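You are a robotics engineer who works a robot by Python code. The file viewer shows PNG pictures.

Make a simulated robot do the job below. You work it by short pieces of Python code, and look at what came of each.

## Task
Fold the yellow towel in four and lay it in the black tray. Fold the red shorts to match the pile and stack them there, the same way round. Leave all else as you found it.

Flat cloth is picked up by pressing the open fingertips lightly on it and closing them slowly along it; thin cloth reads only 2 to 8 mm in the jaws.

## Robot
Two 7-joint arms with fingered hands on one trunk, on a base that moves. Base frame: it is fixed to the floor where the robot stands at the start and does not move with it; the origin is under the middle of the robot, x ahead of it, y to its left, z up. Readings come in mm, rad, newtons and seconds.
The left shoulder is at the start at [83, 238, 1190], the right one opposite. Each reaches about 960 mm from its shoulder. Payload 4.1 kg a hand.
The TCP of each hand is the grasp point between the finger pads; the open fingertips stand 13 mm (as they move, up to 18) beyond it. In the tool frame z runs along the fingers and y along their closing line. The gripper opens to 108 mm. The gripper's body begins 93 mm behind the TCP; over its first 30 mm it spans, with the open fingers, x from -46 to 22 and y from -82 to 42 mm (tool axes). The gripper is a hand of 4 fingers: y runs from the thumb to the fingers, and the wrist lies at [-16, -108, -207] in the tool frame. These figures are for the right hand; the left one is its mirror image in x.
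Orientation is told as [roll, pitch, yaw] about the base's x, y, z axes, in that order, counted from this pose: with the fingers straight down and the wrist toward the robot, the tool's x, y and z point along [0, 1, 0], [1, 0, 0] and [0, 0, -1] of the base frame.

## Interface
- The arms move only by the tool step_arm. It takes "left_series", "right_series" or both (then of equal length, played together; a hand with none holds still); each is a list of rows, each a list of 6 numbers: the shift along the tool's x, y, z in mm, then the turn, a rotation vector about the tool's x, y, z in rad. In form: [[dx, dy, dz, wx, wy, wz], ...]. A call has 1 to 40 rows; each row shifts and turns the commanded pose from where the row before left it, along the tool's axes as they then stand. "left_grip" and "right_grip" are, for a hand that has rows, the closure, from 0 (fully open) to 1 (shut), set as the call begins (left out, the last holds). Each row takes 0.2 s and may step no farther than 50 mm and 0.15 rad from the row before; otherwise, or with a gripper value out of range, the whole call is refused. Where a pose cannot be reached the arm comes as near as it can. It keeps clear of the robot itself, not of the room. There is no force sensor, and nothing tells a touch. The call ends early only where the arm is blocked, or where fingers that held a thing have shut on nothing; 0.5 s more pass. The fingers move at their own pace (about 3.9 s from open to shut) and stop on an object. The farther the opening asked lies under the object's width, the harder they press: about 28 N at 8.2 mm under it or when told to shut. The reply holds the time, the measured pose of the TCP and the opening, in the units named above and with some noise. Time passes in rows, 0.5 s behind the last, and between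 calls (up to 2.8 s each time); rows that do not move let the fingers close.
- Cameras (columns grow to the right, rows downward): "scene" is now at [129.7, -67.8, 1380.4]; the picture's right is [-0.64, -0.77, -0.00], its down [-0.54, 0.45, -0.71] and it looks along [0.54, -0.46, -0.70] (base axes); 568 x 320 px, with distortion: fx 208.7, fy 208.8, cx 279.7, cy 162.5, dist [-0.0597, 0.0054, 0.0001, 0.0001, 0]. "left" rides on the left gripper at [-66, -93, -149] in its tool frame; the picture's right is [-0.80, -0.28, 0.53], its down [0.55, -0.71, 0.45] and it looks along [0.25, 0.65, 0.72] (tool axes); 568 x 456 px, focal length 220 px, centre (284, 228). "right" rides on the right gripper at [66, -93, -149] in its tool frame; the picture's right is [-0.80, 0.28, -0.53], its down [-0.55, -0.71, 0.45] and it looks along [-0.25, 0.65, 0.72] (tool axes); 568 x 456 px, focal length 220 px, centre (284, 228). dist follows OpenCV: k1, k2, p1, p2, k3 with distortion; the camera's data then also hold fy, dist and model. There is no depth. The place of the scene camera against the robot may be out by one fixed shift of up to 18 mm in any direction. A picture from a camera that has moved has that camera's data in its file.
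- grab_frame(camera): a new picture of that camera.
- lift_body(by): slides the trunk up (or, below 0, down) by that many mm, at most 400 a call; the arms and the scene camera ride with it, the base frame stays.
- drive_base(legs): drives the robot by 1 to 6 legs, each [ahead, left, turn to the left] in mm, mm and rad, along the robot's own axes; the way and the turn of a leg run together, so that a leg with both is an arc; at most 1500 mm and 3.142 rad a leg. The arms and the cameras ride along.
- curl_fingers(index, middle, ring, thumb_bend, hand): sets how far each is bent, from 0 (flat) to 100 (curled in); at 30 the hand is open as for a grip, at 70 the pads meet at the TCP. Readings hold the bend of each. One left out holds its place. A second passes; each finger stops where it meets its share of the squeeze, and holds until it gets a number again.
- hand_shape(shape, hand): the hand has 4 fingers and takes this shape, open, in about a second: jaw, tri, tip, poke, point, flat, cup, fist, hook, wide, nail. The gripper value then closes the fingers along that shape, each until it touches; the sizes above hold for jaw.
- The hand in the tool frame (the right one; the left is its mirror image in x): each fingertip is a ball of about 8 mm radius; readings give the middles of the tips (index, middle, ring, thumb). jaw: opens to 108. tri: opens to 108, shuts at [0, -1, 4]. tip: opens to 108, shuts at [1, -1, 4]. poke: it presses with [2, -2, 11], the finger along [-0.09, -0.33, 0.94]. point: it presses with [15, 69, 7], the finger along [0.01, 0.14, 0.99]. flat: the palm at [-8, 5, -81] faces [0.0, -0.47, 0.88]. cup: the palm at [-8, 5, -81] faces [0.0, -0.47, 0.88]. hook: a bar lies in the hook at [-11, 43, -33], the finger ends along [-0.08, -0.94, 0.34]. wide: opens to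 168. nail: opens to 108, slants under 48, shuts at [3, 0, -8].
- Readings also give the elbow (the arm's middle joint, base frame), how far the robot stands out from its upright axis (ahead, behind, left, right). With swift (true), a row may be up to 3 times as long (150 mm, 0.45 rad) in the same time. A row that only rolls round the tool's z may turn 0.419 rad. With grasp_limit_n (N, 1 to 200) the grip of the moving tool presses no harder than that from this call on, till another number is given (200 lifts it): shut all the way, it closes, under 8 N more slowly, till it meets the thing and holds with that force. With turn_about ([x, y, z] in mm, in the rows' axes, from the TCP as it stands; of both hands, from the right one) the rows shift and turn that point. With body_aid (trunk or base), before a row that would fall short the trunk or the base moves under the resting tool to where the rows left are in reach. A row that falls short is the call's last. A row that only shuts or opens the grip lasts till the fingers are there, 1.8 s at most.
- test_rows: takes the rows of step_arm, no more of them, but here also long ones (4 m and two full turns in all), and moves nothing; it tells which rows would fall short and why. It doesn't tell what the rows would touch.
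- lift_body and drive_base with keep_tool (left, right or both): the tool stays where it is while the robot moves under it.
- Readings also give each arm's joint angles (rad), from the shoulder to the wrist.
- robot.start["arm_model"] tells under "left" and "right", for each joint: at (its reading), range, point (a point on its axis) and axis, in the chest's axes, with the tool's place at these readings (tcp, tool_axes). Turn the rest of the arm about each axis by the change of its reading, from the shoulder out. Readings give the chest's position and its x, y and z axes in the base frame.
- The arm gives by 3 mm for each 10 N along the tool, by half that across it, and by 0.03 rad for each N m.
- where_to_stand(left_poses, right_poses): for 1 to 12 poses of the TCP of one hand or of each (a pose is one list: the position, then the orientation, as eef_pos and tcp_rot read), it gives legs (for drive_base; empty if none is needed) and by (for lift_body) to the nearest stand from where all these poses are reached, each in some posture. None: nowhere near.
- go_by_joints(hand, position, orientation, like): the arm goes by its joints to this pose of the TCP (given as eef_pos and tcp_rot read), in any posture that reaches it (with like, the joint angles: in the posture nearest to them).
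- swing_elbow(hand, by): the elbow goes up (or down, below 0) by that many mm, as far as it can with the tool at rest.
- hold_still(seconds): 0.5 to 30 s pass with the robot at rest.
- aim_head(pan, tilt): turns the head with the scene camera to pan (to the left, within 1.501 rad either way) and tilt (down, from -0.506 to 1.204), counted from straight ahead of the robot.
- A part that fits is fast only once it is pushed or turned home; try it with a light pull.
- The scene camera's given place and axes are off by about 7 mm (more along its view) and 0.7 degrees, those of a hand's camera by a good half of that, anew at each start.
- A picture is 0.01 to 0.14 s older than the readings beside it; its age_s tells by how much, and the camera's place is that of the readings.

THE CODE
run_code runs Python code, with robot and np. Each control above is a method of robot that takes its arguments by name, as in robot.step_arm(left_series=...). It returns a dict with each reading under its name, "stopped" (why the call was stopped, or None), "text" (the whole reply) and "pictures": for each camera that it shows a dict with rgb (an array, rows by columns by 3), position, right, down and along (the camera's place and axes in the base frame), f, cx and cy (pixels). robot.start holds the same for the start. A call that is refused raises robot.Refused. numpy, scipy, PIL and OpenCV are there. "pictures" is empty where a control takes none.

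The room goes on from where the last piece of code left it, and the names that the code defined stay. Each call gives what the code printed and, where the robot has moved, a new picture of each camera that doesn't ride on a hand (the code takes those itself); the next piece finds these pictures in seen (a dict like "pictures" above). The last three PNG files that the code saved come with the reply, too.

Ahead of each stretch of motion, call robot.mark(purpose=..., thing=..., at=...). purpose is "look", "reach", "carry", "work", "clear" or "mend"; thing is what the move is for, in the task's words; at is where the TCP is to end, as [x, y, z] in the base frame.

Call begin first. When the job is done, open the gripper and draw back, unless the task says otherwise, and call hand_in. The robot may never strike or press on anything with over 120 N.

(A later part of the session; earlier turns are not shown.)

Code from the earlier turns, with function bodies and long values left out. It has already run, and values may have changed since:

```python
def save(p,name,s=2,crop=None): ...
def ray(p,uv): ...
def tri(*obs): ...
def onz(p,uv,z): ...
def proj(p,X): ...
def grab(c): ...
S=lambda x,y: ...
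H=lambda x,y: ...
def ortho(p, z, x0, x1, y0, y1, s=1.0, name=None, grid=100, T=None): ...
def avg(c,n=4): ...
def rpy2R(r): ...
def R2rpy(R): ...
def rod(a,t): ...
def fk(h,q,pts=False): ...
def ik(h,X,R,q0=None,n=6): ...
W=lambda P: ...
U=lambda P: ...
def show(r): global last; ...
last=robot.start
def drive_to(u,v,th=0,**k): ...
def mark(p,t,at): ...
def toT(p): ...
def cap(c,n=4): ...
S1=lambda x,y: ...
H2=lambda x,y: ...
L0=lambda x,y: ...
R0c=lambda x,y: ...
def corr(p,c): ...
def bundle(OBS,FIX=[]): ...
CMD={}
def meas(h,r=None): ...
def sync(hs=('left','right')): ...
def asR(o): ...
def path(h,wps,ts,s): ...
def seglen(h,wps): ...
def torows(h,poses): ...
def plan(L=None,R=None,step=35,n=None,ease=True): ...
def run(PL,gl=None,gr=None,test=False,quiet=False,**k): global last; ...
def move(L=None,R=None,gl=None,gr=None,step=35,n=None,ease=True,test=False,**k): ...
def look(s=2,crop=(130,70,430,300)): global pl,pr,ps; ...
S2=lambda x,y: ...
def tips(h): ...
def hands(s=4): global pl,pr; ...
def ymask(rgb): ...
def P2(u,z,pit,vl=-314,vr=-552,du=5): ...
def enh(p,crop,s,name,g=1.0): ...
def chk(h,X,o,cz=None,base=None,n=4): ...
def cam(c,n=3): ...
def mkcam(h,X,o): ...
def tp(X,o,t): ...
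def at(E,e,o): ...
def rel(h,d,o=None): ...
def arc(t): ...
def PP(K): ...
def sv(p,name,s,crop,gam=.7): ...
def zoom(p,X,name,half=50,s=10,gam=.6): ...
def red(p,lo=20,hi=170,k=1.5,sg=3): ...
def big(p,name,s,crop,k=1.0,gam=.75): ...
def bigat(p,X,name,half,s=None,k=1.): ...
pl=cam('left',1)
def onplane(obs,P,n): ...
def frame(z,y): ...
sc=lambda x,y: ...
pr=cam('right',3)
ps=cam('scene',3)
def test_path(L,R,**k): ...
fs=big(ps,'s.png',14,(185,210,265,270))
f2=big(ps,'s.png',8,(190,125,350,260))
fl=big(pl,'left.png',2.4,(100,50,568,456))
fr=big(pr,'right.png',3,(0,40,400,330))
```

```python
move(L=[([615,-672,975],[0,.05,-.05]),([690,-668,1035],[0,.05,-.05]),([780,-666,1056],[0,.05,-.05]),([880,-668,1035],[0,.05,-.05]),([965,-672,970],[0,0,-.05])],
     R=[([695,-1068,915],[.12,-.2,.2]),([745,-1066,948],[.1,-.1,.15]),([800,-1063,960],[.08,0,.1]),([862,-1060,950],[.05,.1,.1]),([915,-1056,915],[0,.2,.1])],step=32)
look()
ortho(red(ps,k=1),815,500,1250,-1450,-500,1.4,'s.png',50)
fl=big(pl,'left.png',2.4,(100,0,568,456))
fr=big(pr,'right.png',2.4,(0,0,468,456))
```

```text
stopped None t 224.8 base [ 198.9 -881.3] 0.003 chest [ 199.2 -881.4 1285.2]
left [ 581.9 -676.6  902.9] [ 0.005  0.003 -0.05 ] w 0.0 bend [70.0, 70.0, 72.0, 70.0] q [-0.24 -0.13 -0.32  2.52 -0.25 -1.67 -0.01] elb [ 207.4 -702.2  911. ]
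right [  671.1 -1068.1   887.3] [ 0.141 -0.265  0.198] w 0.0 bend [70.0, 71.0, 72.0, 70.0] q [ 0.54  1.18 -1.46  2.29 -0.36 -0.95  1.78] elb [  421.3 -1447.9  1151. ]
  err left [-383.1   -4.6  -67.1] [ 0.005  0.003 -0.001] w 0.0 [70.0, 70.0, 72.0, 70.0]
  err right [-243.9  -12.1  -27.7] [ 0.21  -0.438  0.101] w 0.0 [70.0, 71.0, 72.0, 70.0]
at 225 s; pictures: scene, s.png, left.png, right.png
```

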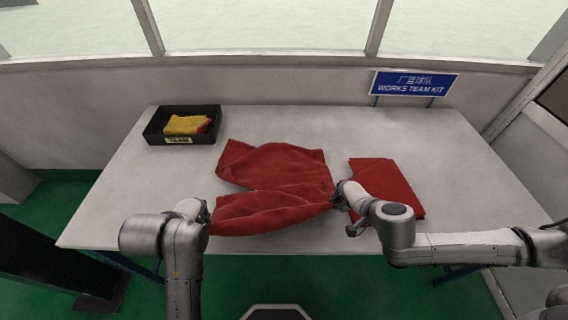

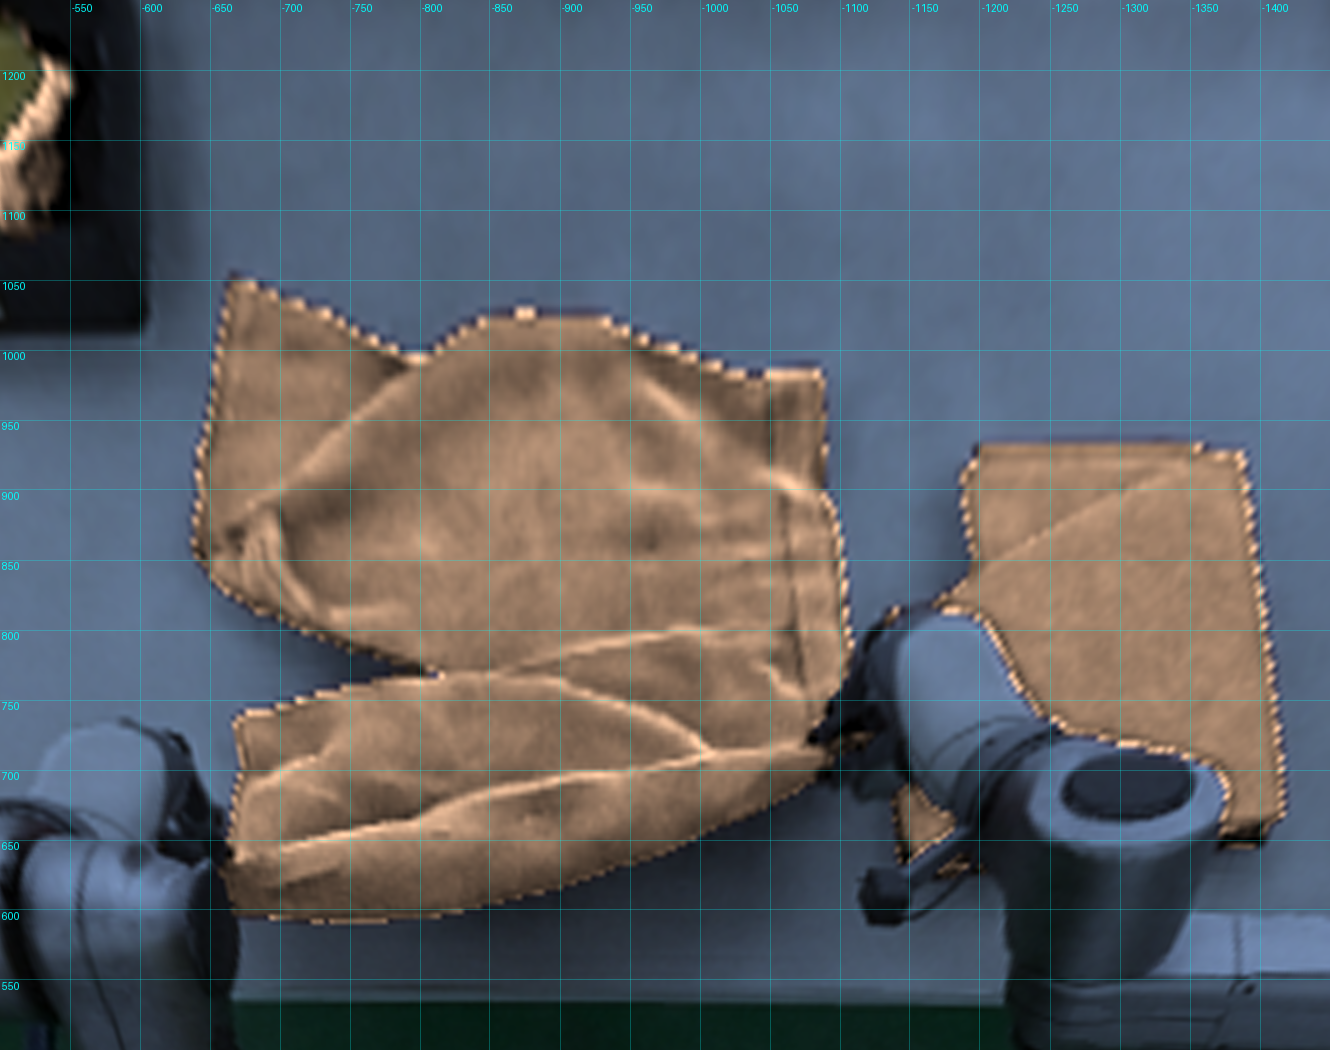

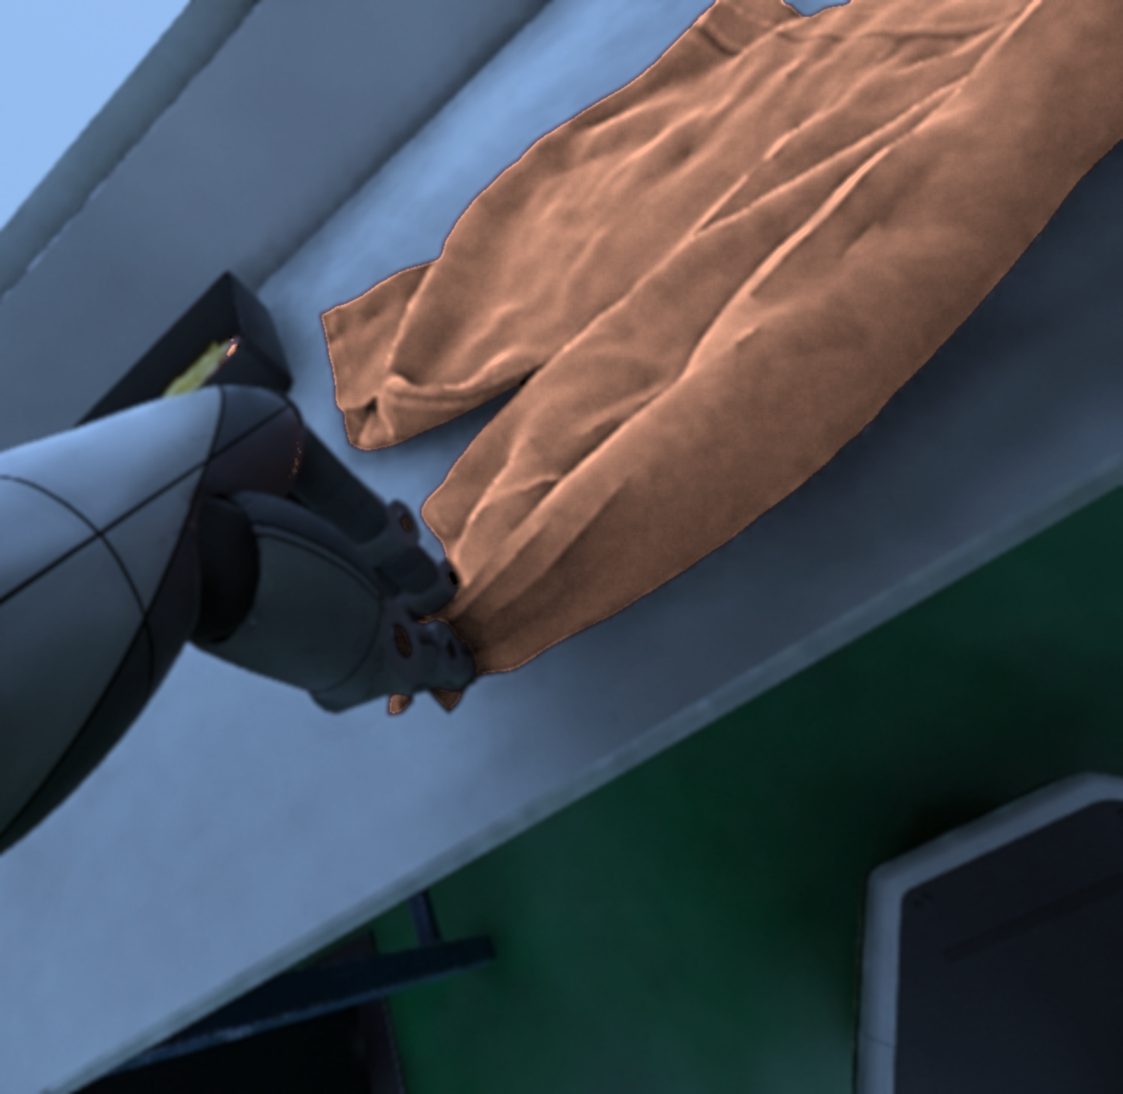

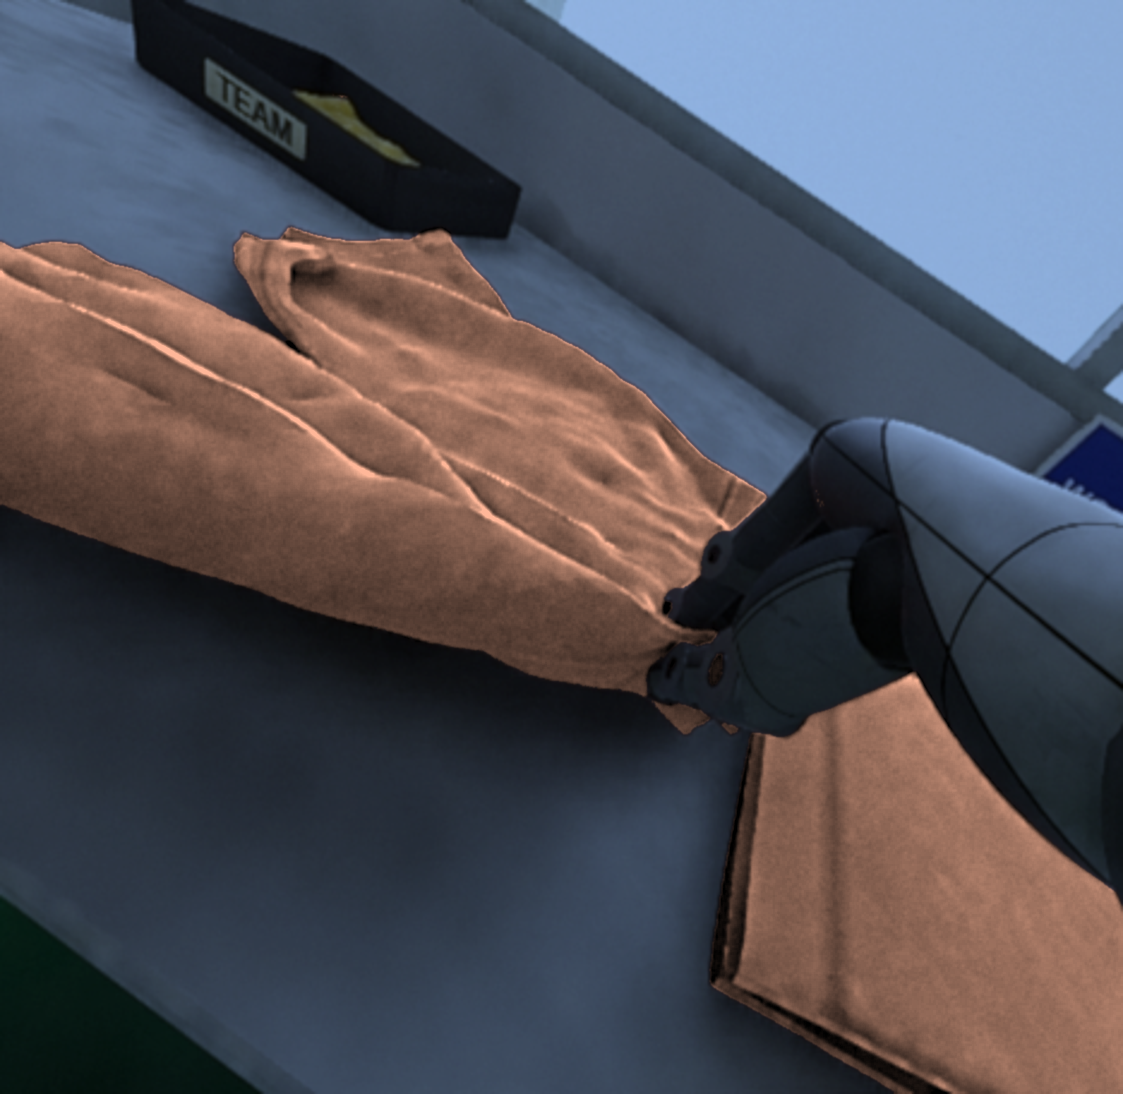

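```python
print(last['text'][:600])
sync()
Lw=[([630,-672,965],[0,.2,-.05]),([700,-668,1030],[0,.2,-.05]),([780,-666,1056],[0,.15,-.05]),([880,-668,1035],[0,.05,-.05]),([965,-672,970],[0,0,-.05])]
Rw=[([700,-1068,917],[.12,-.18,.2]),([748,-1066,948],[.1,-.08,.15]),([800,-1063,960],[.08,0,.1]),([862,-1060,950],[.05,.1,.1]),([915,-1056,915],[0,.2,.1])]
test_path(Lw,Rw,step=32)
_run=run
def safe(L=None,R=None,gl=None,gr=None,step=35,n=None,ease=True,**k):
    PL=plan(L,R,step,n,ease);N=len(next(iter(PL.values())));st=int(np.ceil(N/40))
    t=robot.test_rows(**{h+'_series':torows(h,P[::-1][::st][::-1]) for h,P in PL.items()})['text']
    if not t.startswith('every row'): raise Exception(t)
    r=run(PL,gl,gr,**k)
    for h in PL:
        if np.linalg.norm(meas(h)[0]-CMD[h][0])>15: print(r['text']);sync();raise Exception('fell short')
    return r
```

```text
t: 224.8
left_eef_pos: [508.2, -733.6, 902.9]
left_tcp_rot: [0.005, 0.003, -0.155]
left_width: 0.0
left_shape: jaw
left_bend: [70.0, 70.0, 72.0, 70.0]
left_fingertips: [[-10.0, 5.4, 4.7], [6.9, 5.1, 5.7], [26.9, 0.2, 0.6], [-0.4, -9.5, 5.2]]
left_joint angles: [-0.244, -0.131, -0.321, 2.515, -0.25, -1.667, -0.012]
left_elbow: [133.0, -720.0, 911.0]
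left hand out of reach, approached as far as the arm can: row 2 (row 2: the arm would meet the robot's body; short by 17.0 mm and 0.0 rad)
right_eef_pos: [556.0, -1132.3, 887.3]
right_tcp_rot: [0.141, -0.265, 0.094]
right_width: 0.0
right_shape: jaw
left hand would fall short: row 3, 4, 5, 6, 7, 8 (row 3: the arm would meet the robot's body; short by 15.0 mm and 0.035 rad; another posture of the arm reaches the last pose; with body_aid the robot looks for a place from which the rows are in reach)
left fingertips at the last pose, as now bent (base frame): [[893.0, -780.0, 964.0], [896.0, -763.0, 963.0], [894.0, -742.0, 969.0], [881.0, -769.0, 964.0]]
right fingertips at the last pose, as now bent (base frame): [[801.0, -1136.0, 911.0], [801.0, -1155.0, 910.0], [799.0, -1173.0, 915.0], [790.0, -1145.0, 913.0]]
at 225 s; pictures: scene
```

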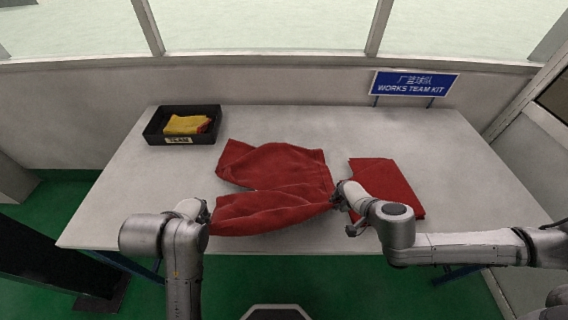

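```python
for Lw in ([([655,-672,950],[0,.15,-.05]),([725,-668,1025],[0,.2,-.05]),([795,-666,1056],[0,.15,-.05]),([885,-668,1035],[0,.05,-.05]),([965,-672,970],[0,0,-.05])],
           [([655,-672,955],[0,.2,.2]),([725,-668,1025],[0,.25,.2]),([795,-666,1056],[0,.15,.1]),([885,-668,1035],[0,.05,-.05]),([965,-672,970],[0,0,-.05])],
           [([655,-672,955],[-.2,.15,-.25]),([725,-668,1025],[-.3,.2,-.3]),([795,-666,1056],[-.25,.15,-.25]),([885,-668,1035],[-.1,.05,-.1]),([965,-672,970],[0,0,-.05])]):
    test_path(Lw,Rw,step=32)
    for X,o in Lw[:3]: chk('left',X,o)
```

```text
every row is in reach
left fingertips at the last pose, as now bent (base frame): [[893.0, -780.0, 964.0], [896.0, -763.0, 963.0], [894.0, -743.0, 969.0], [881.0, -769.0, 964.0]]
right fingertips at the last pose, as now bent (base frame): [[801.0, -1136.0, 911.0], [801.0, -1155.0, 910.0], [799.0, -1173.0, 915.0], [790.0, -1145.0, 913.0]]
left [655, -672, 950] [ 0.    0.15 -0.05] 0.0 [ 0.63  1.09 -1.1   2.51  0.52 -1.52  1.43] elb [ 462. -333. 1150.] wr [ 580. -652. 1171.]
left [725, -668, 1025] [ 0.    0.2  -0.05] 0.0 [ 1.05  1.2  -1.21  2.38  0.92 -1.38  1.42] elb [ 517. -338. 1263.] wr [ 661. -649. 1249.]
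left [795, -666, 1056] [ 0.    0.15 -0.05] 0.0 [ 1.19  1.17 -1.26  2.21  0.99 -1.29  1.33] elb [ 540. -354. 1293.] wr [ 720. -646. 1277.]
left hand would fall short: row 4, 5, 6, 7, 8 (row 4: the arm would meet the robot's body; short by 15.0 mm and 0.052 rad; another posture of the arm reaches the last pose; with body_aid the robot looks for a place from which the rows are in reach)
left fingertips at the last pose, as now bent (base frame): [[893.0, -780.0, 964.0], [896.0, -763.0, 963.0], [894.0, -742.0, 969.0], [881.0, -769.0, 964.0]]
right fingertips at the last pose, as now bent (base frame): [[801.0, -1136.0, 911.0], [801.0, -1155.0, 910.0], [799.0, -1173.0, 915.0], [790.0, -1145.0, 914.0]]
left [655, -672, 955] [0.  0.2 0.2] 0.0 [ 0.68  1.04 -1.09  2.51  0.61 -1.69  1.66] elb [ 481. -347. 1145.] wr [ 588. -669. 1179.]
left [725, -668, 1025] [0.   0.25 0.2 ] 0.0 [ 1.17  1.19 -1.33  2.37  0.99 -1.44  1.69] elb [ 534. -349. 1288.] wr [ 669. -663. 1252.]
left [795, -666, 1056] [0.   0.15 0.1 ] 0.0 [ 1.27  1.17 -1.36  2.21  0.98 -1.33  1.52] elb [ 548. -361. 1310.] wr [ 718. -657. 1277.]
every row is in reach
left fingertips at the last pose, as now bent (base frame): [[893.0, -780.0, 963.0], [896.0, -763.0, 962.0], [894.0, -742.0, 968.0], [881.0, -769.0, 963.0]]
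right fingertips at the last pose, as now bent (base frame): [[801.0, -1136.0, 911.0], [801.0, -1155.0, 910.0], [799.0, -1173.0, 914.0], [790.0, -1145.0, 913.0]]
left [655, -672, 955] [-0.2   0.15 -0.25] 0.0 [ 0.77  1.32 -1.28  2.48  0.62 -0.99  1.38] elb [ 445. -298. 1234.] wr [ 594. -598. 1169.]
left [725, -668, 1025] [-0.3  0.2 -0.3] 0.0 [ 0.82  1.28 -0.95  2.3   1.16 -1.05  1.06] elb [ 467. -308. 1242.] wr [ 683. -575. 1236.]
left [795, -666, 1056] [-0.25  0.15 -0.25] 0.0 [ 1.04  1.25 -1.09  2.15  1.19 -1.02  1.05] elb [ 505. -328. 1276.] wr [ 736. -582. 1266.]
at 225 s; pictures: scene
```

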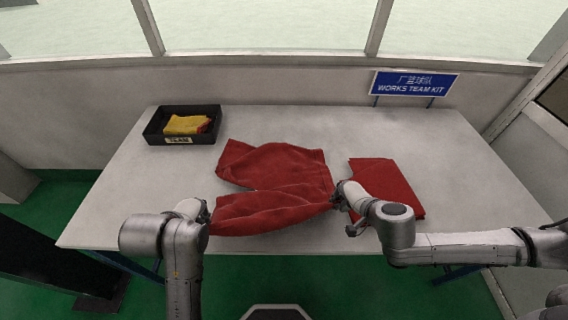

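```python
safe(Lw,Rw,step=32)
look()
ortho(red(ps,k=1),815,500,1250,-1450,-500,1.4,'s.png',50)
fl=big(pl,'left.png',2.4,(100,0,568,456))
fr=big(pr,'right.png',2.4,(0,0,468,456))
```

```text
stopped None t 229.7 base [ 198.9 -881.4] 0.003 chest [ 203.3 -881.1 1286. ]
left [ 965.5 -672.6  968. ] [-0.002  0.003 -0.053] w 0.0 bend [69.0, 70.0, 72.0, 70.0] q [ 0.77  0.5  -0.55  1.53  0.46 -1.38  0.64] elb [ 563.2 -509.  1069. ]
right [  914.7 -1056.8   915.4] [0.002 0.197 0.1  ] w 0.0 bend [70.0, 71.0, 72.0, 70.0] q [ 1.23  0.84 -1.52  1.63  0.97 -0.97  1.18] elb [  613.2 -1312.2  1242. ]
  err left [ 0.5 -0.6 -2. ] [-0.002  0.003 -0.002] w 0.0 [69.0, 70.0, 72.0, 70.0]
  err right [-0.3 -0.8  0.4] [ 0.002 -0.003  0.   ] w 0.0 [70.0, 71.0, 72.0, 70.0]
at 230 s; pictures: scene, s.png, left.png, right.png
```

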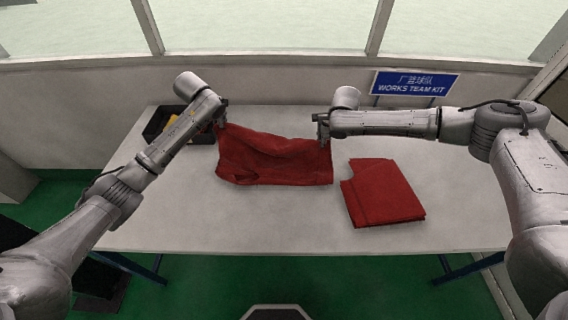

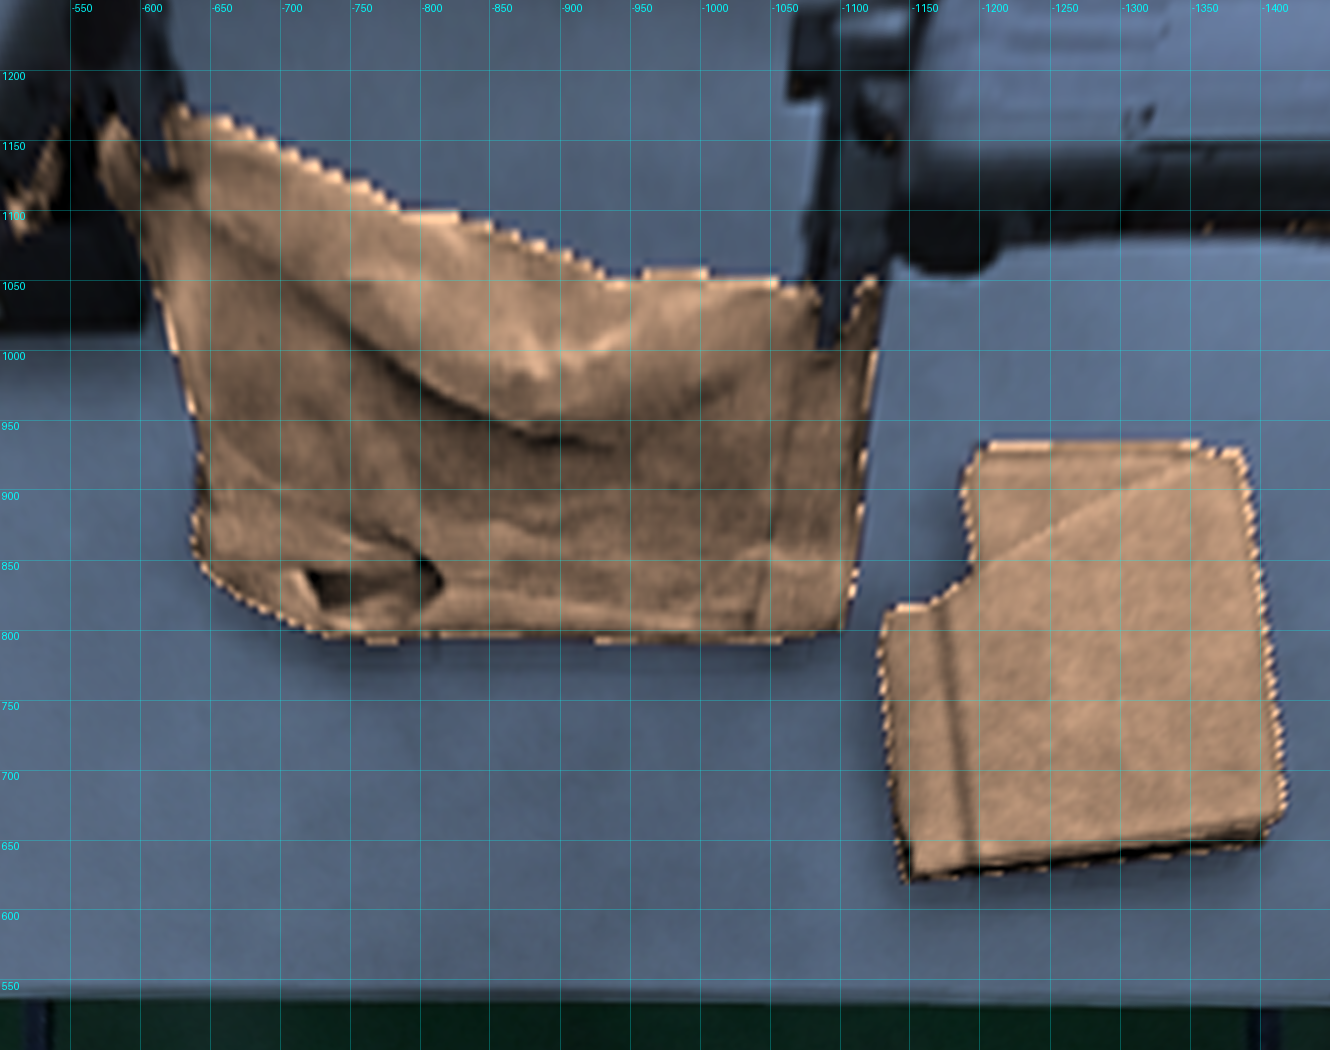

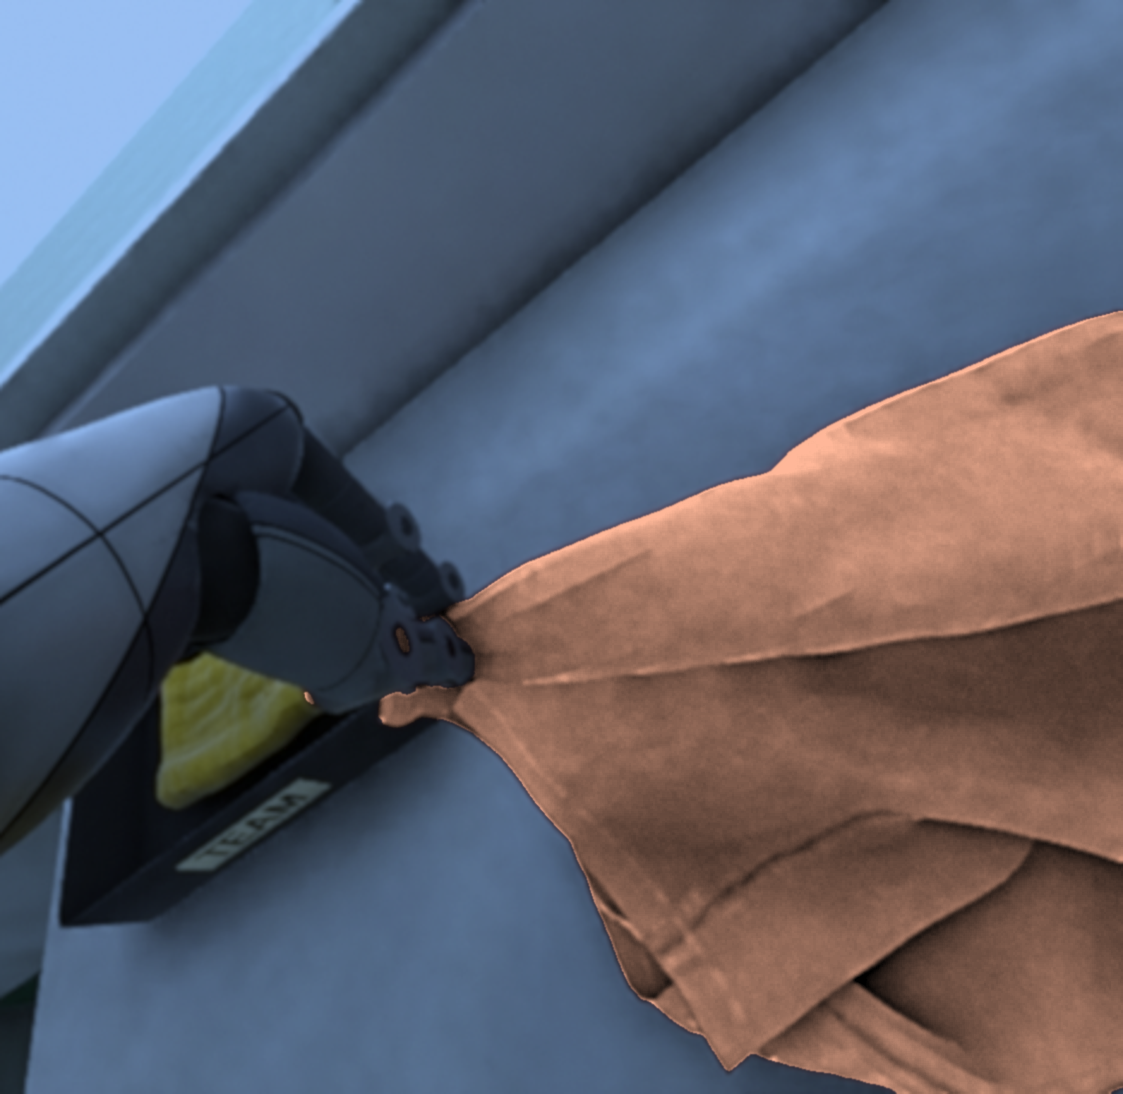

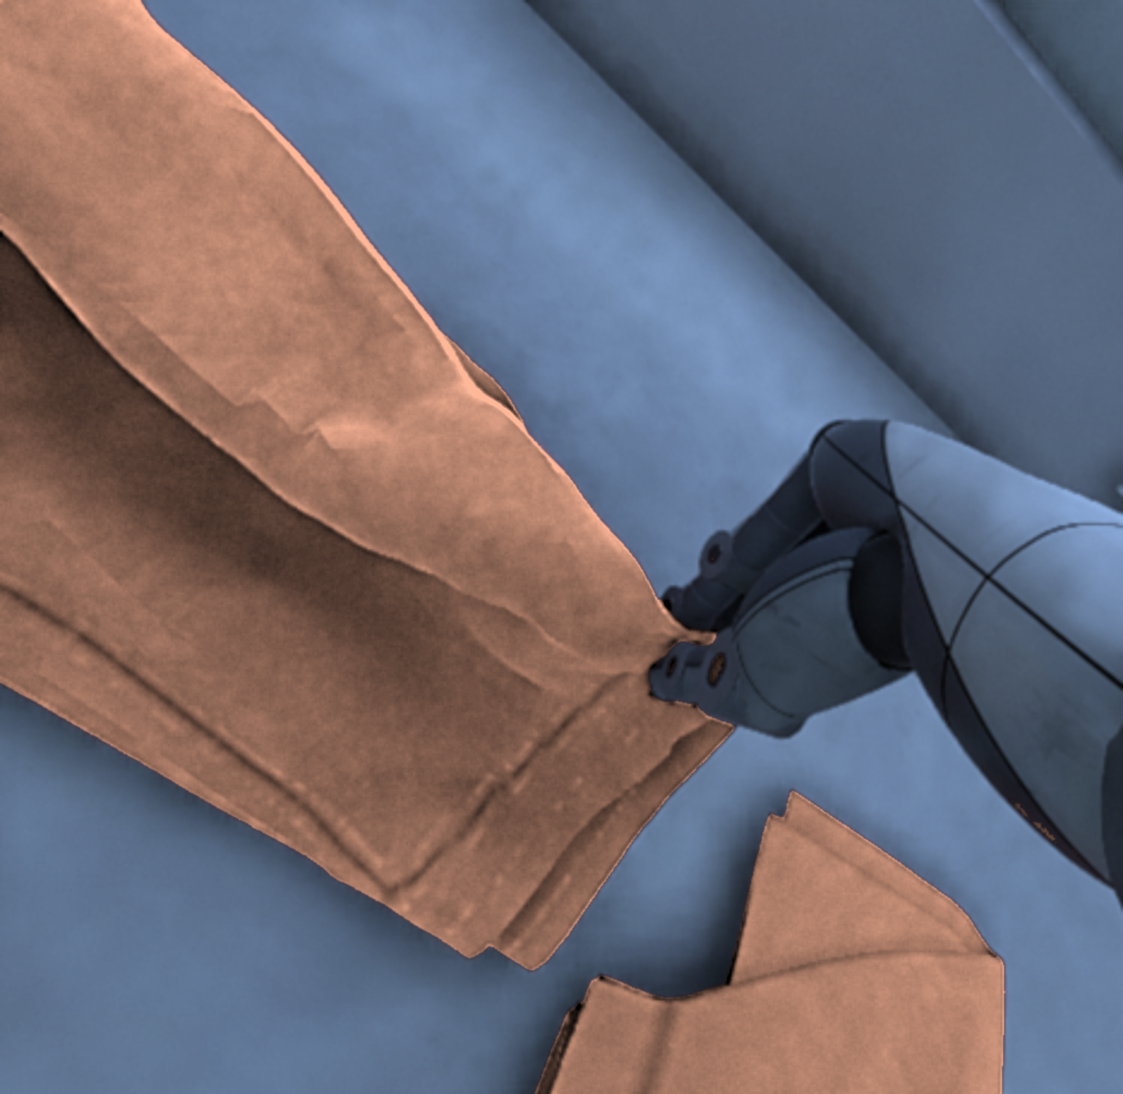

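```python
safe(L=[([1018,-666,910],[0,0,-.05]),([1050,-662,856],[0,-.03,-.03])],R=[([948,-1054,880],[0,.25,.1]),([967,-1053,840],[0,.25,.1])],step=25)
look()
ortho(red(ps,k=1),820,500,1250,-1450,-500,1.4,'s.png',50)
fl=big(pl,'left.png',2.4,(100,0,568,456))
fr=big(pr,'right.png',2.4,(0,0,468,456))
```

```text
stopped None t 231.9 base [ 198.9 -881.4] 0.003 chest [ 203.6 -881.  1285.5]
left [1050.  -662.3  853.9] [-0.005 -0.026 -0.032] w 0.0 bend [69.0, 70.0, 72.0, 70.0] q [ 0.89  0.34 -0.62  0.88  0.46 -0.91  0.52] elb [ 597.6 -578.8 1082. ]
right [  967.5 -1053.2   840.3] [0.004 0.248 0.103] w 0.0 bend [70.0, 71.0, 72.0, 70.0] q [ 1.2   0.62 -1.55  1.19  1.12 -0.85  0.94] elb [  636.  -1241.4  1197. ]
  err left [ 0.  -0.3 -2.1] [-0.005  0.004 -0.002] w 0.0 [69.0, 70.0, 72.0, 70.0]
  err right [ 0.5 -0.2  0.3] [ 0.004 -0.002  0.002] w 0.0 [70.0, 71.0, 72.0, 70.0]
at 232 s; pictures: scene, s.png, left.png, right.png
```

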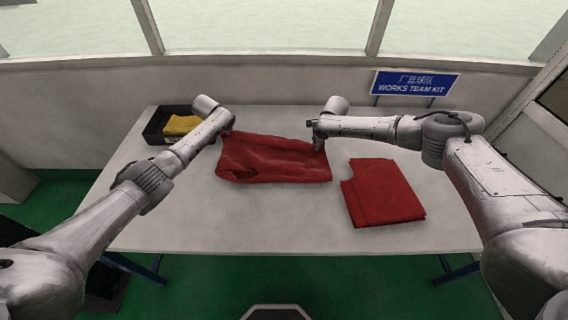

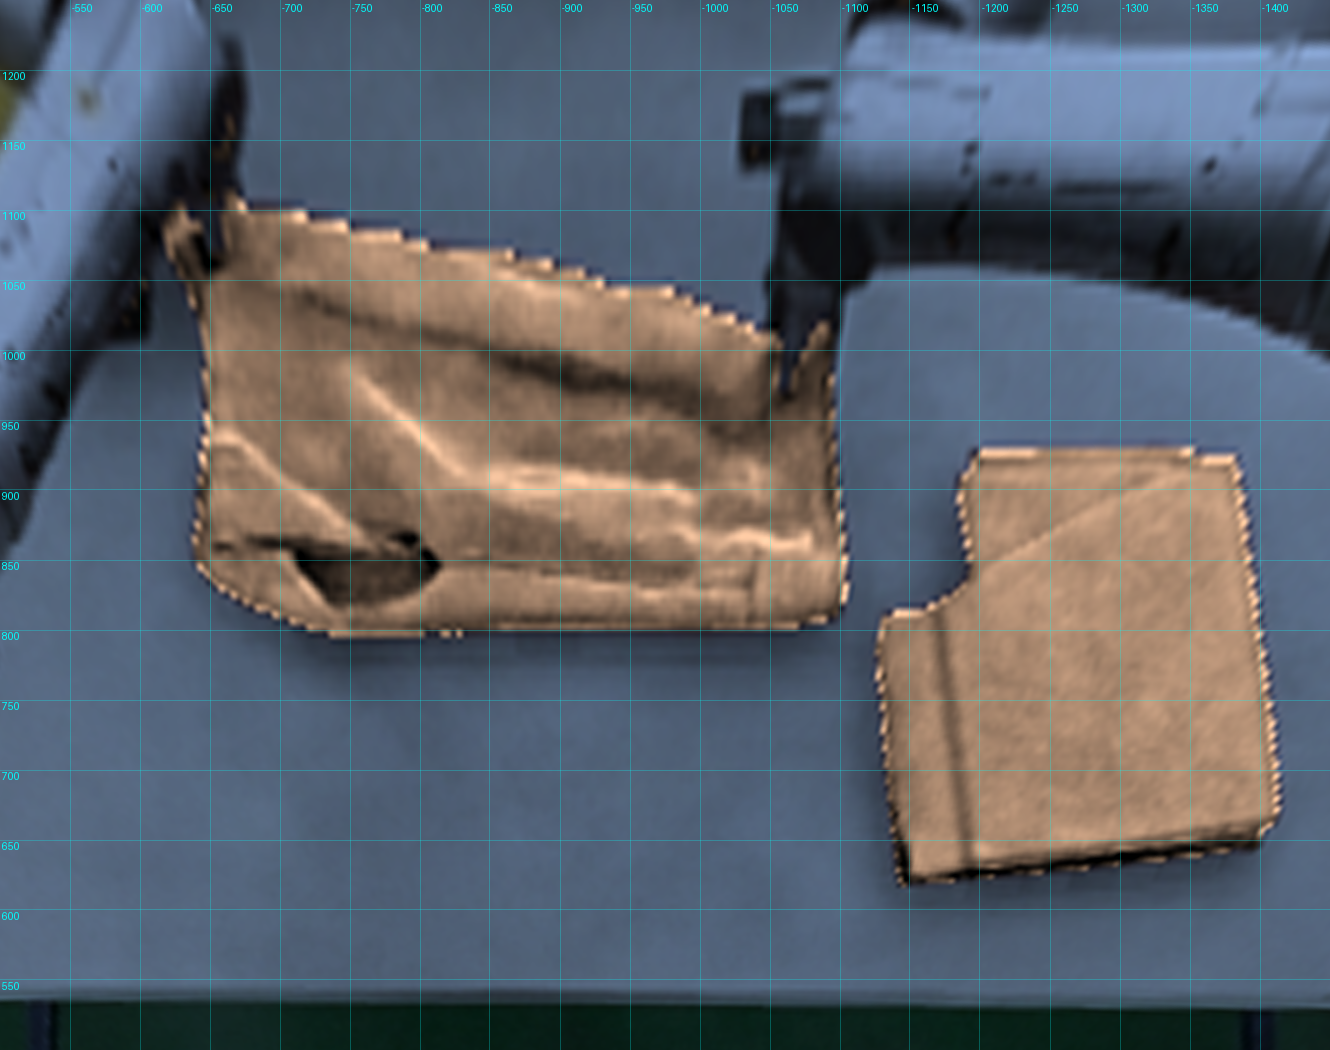

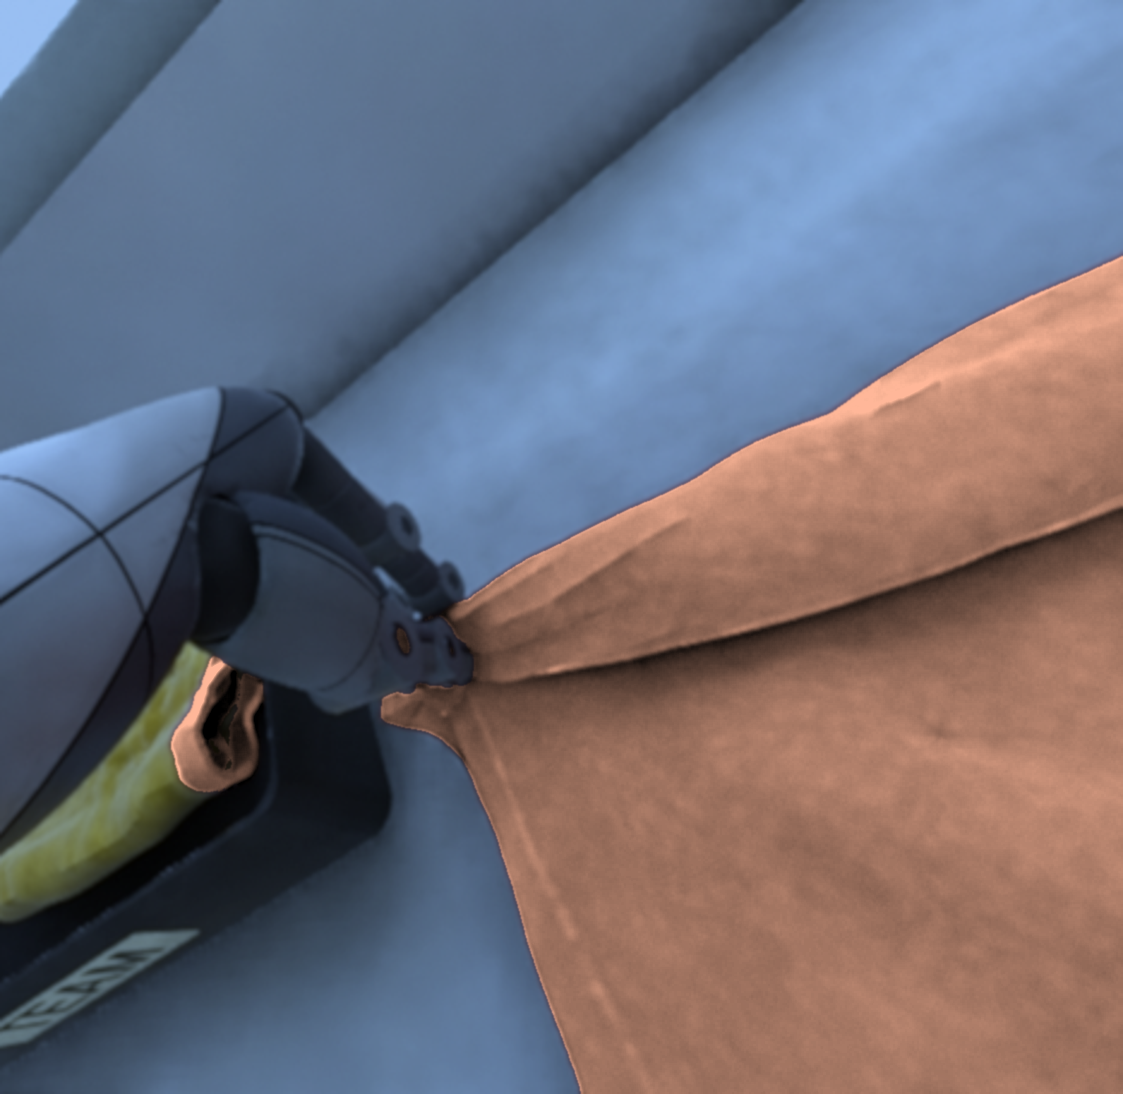

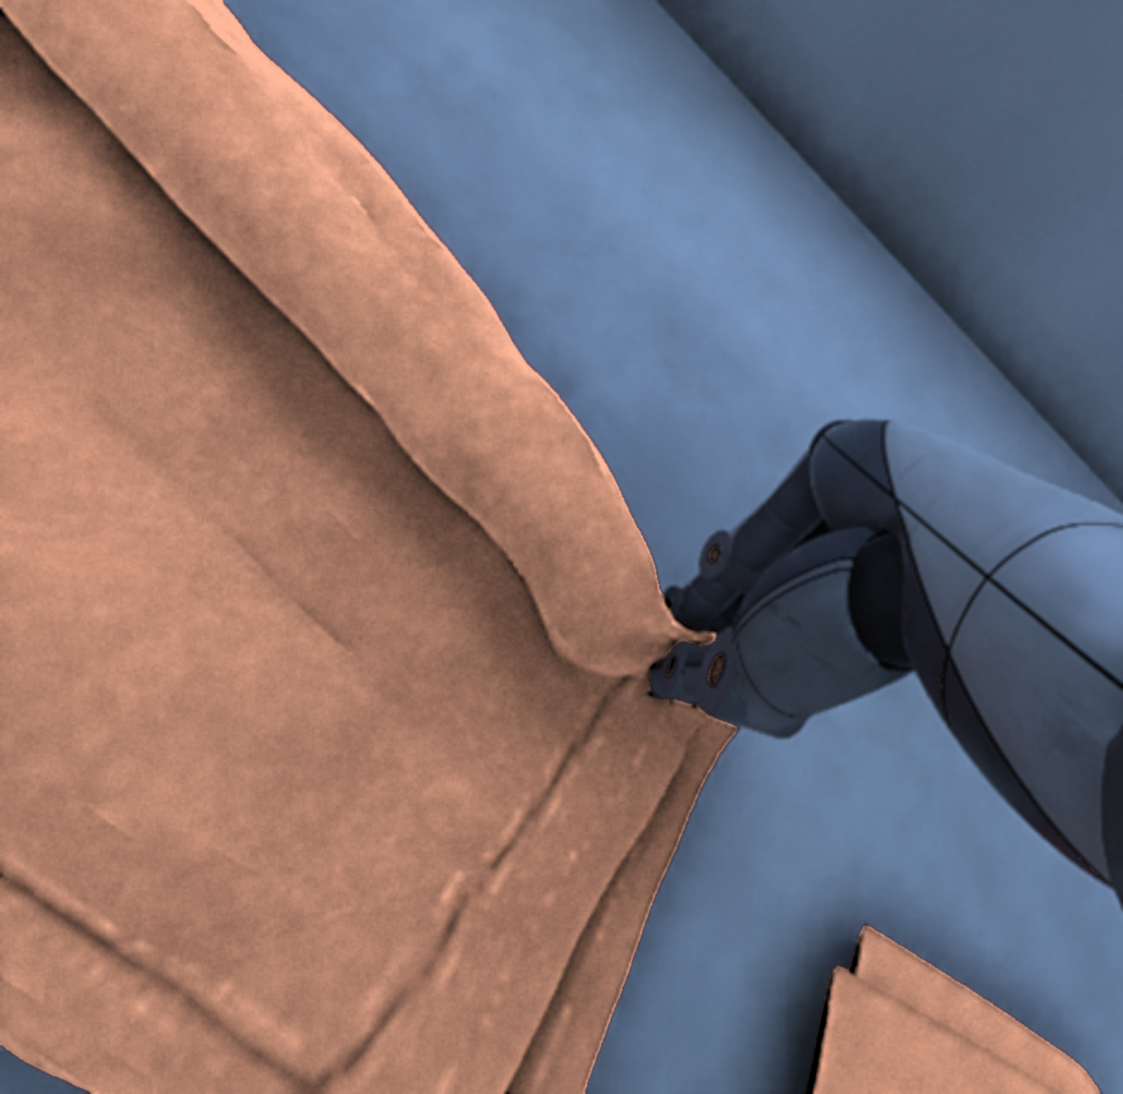

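```python
mark('clear','red shorts',[1000,-1070,890])
safe(L=[([1060,-662,852],[0,-.08,-.03])],R=[([978,-1053,843],[0,.2,.1])],n=5,gl=.66,gr=.66,quiet=True)
safe(L=[([1085,-664,860],[0,-.2,-.05]),([1060,-690,915],[0,-.15,-.25])],R=[([1010,-1056,850],[0,.1,.15]),([1005,-1085,895],[0,0,.6])],step=20)
look()
ortho(red(ps,k=1),820,500,1250,-1450,-500,1.4,'s.png',50)
fl=big(pl,'left.png',2.4,(100,0,568,456))
fr=big(pr,'right.png',2.4,(0,0,468,456))
```

```text
err left [-0.4  0.1 -1.7] [-0.002  0.008  0.   ] w 36.9 [57.0, 56.0, 57.0, 56.0]
  err right [ 0.7 -0.4 -0. ] [-0.     0.002  0.002] w 37.8 [57.0, 56.0, 56.0, 56.0]
stopped None t 237.6 base [ 198.9 -881.4] 0.003 chest [ 203.7 -881.3 1285.6]
left [1059.3 -690.   913.3] [-0.007 -0.148 -0.248] w 36.9 bend [57.0, 56.0, 57.0, 56.0] q [ 0.89  0.44 -0.65  1.08  0.59 -0.86  0.37] elb [ 595.3 -546.9 1092. ]
right [ 1004.7 -1086.3   896. ] [-0.004 -0.002  0.598] w 37.8 bend [57.0, 56.0, 56.0, 56.0] q [ 1.23  0.77 -1.52  1.24  1.39 -0.52  0.22] elb [  622.9 -1289.1  1229. ]
  err left [-0.7  0.  -1.7] [-0.006  0.004  0.   ] w 36.9 [57.0, 56.0, 57.0, 56.0]
  err right [-0.3 -1.3  1. ] [-0.002 -0.004 -0.002] w 37.8 [57.0, 56.0, 56.0, 56.0]
at 238 s; pictures: scene, s.png, left.png, right.png
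```

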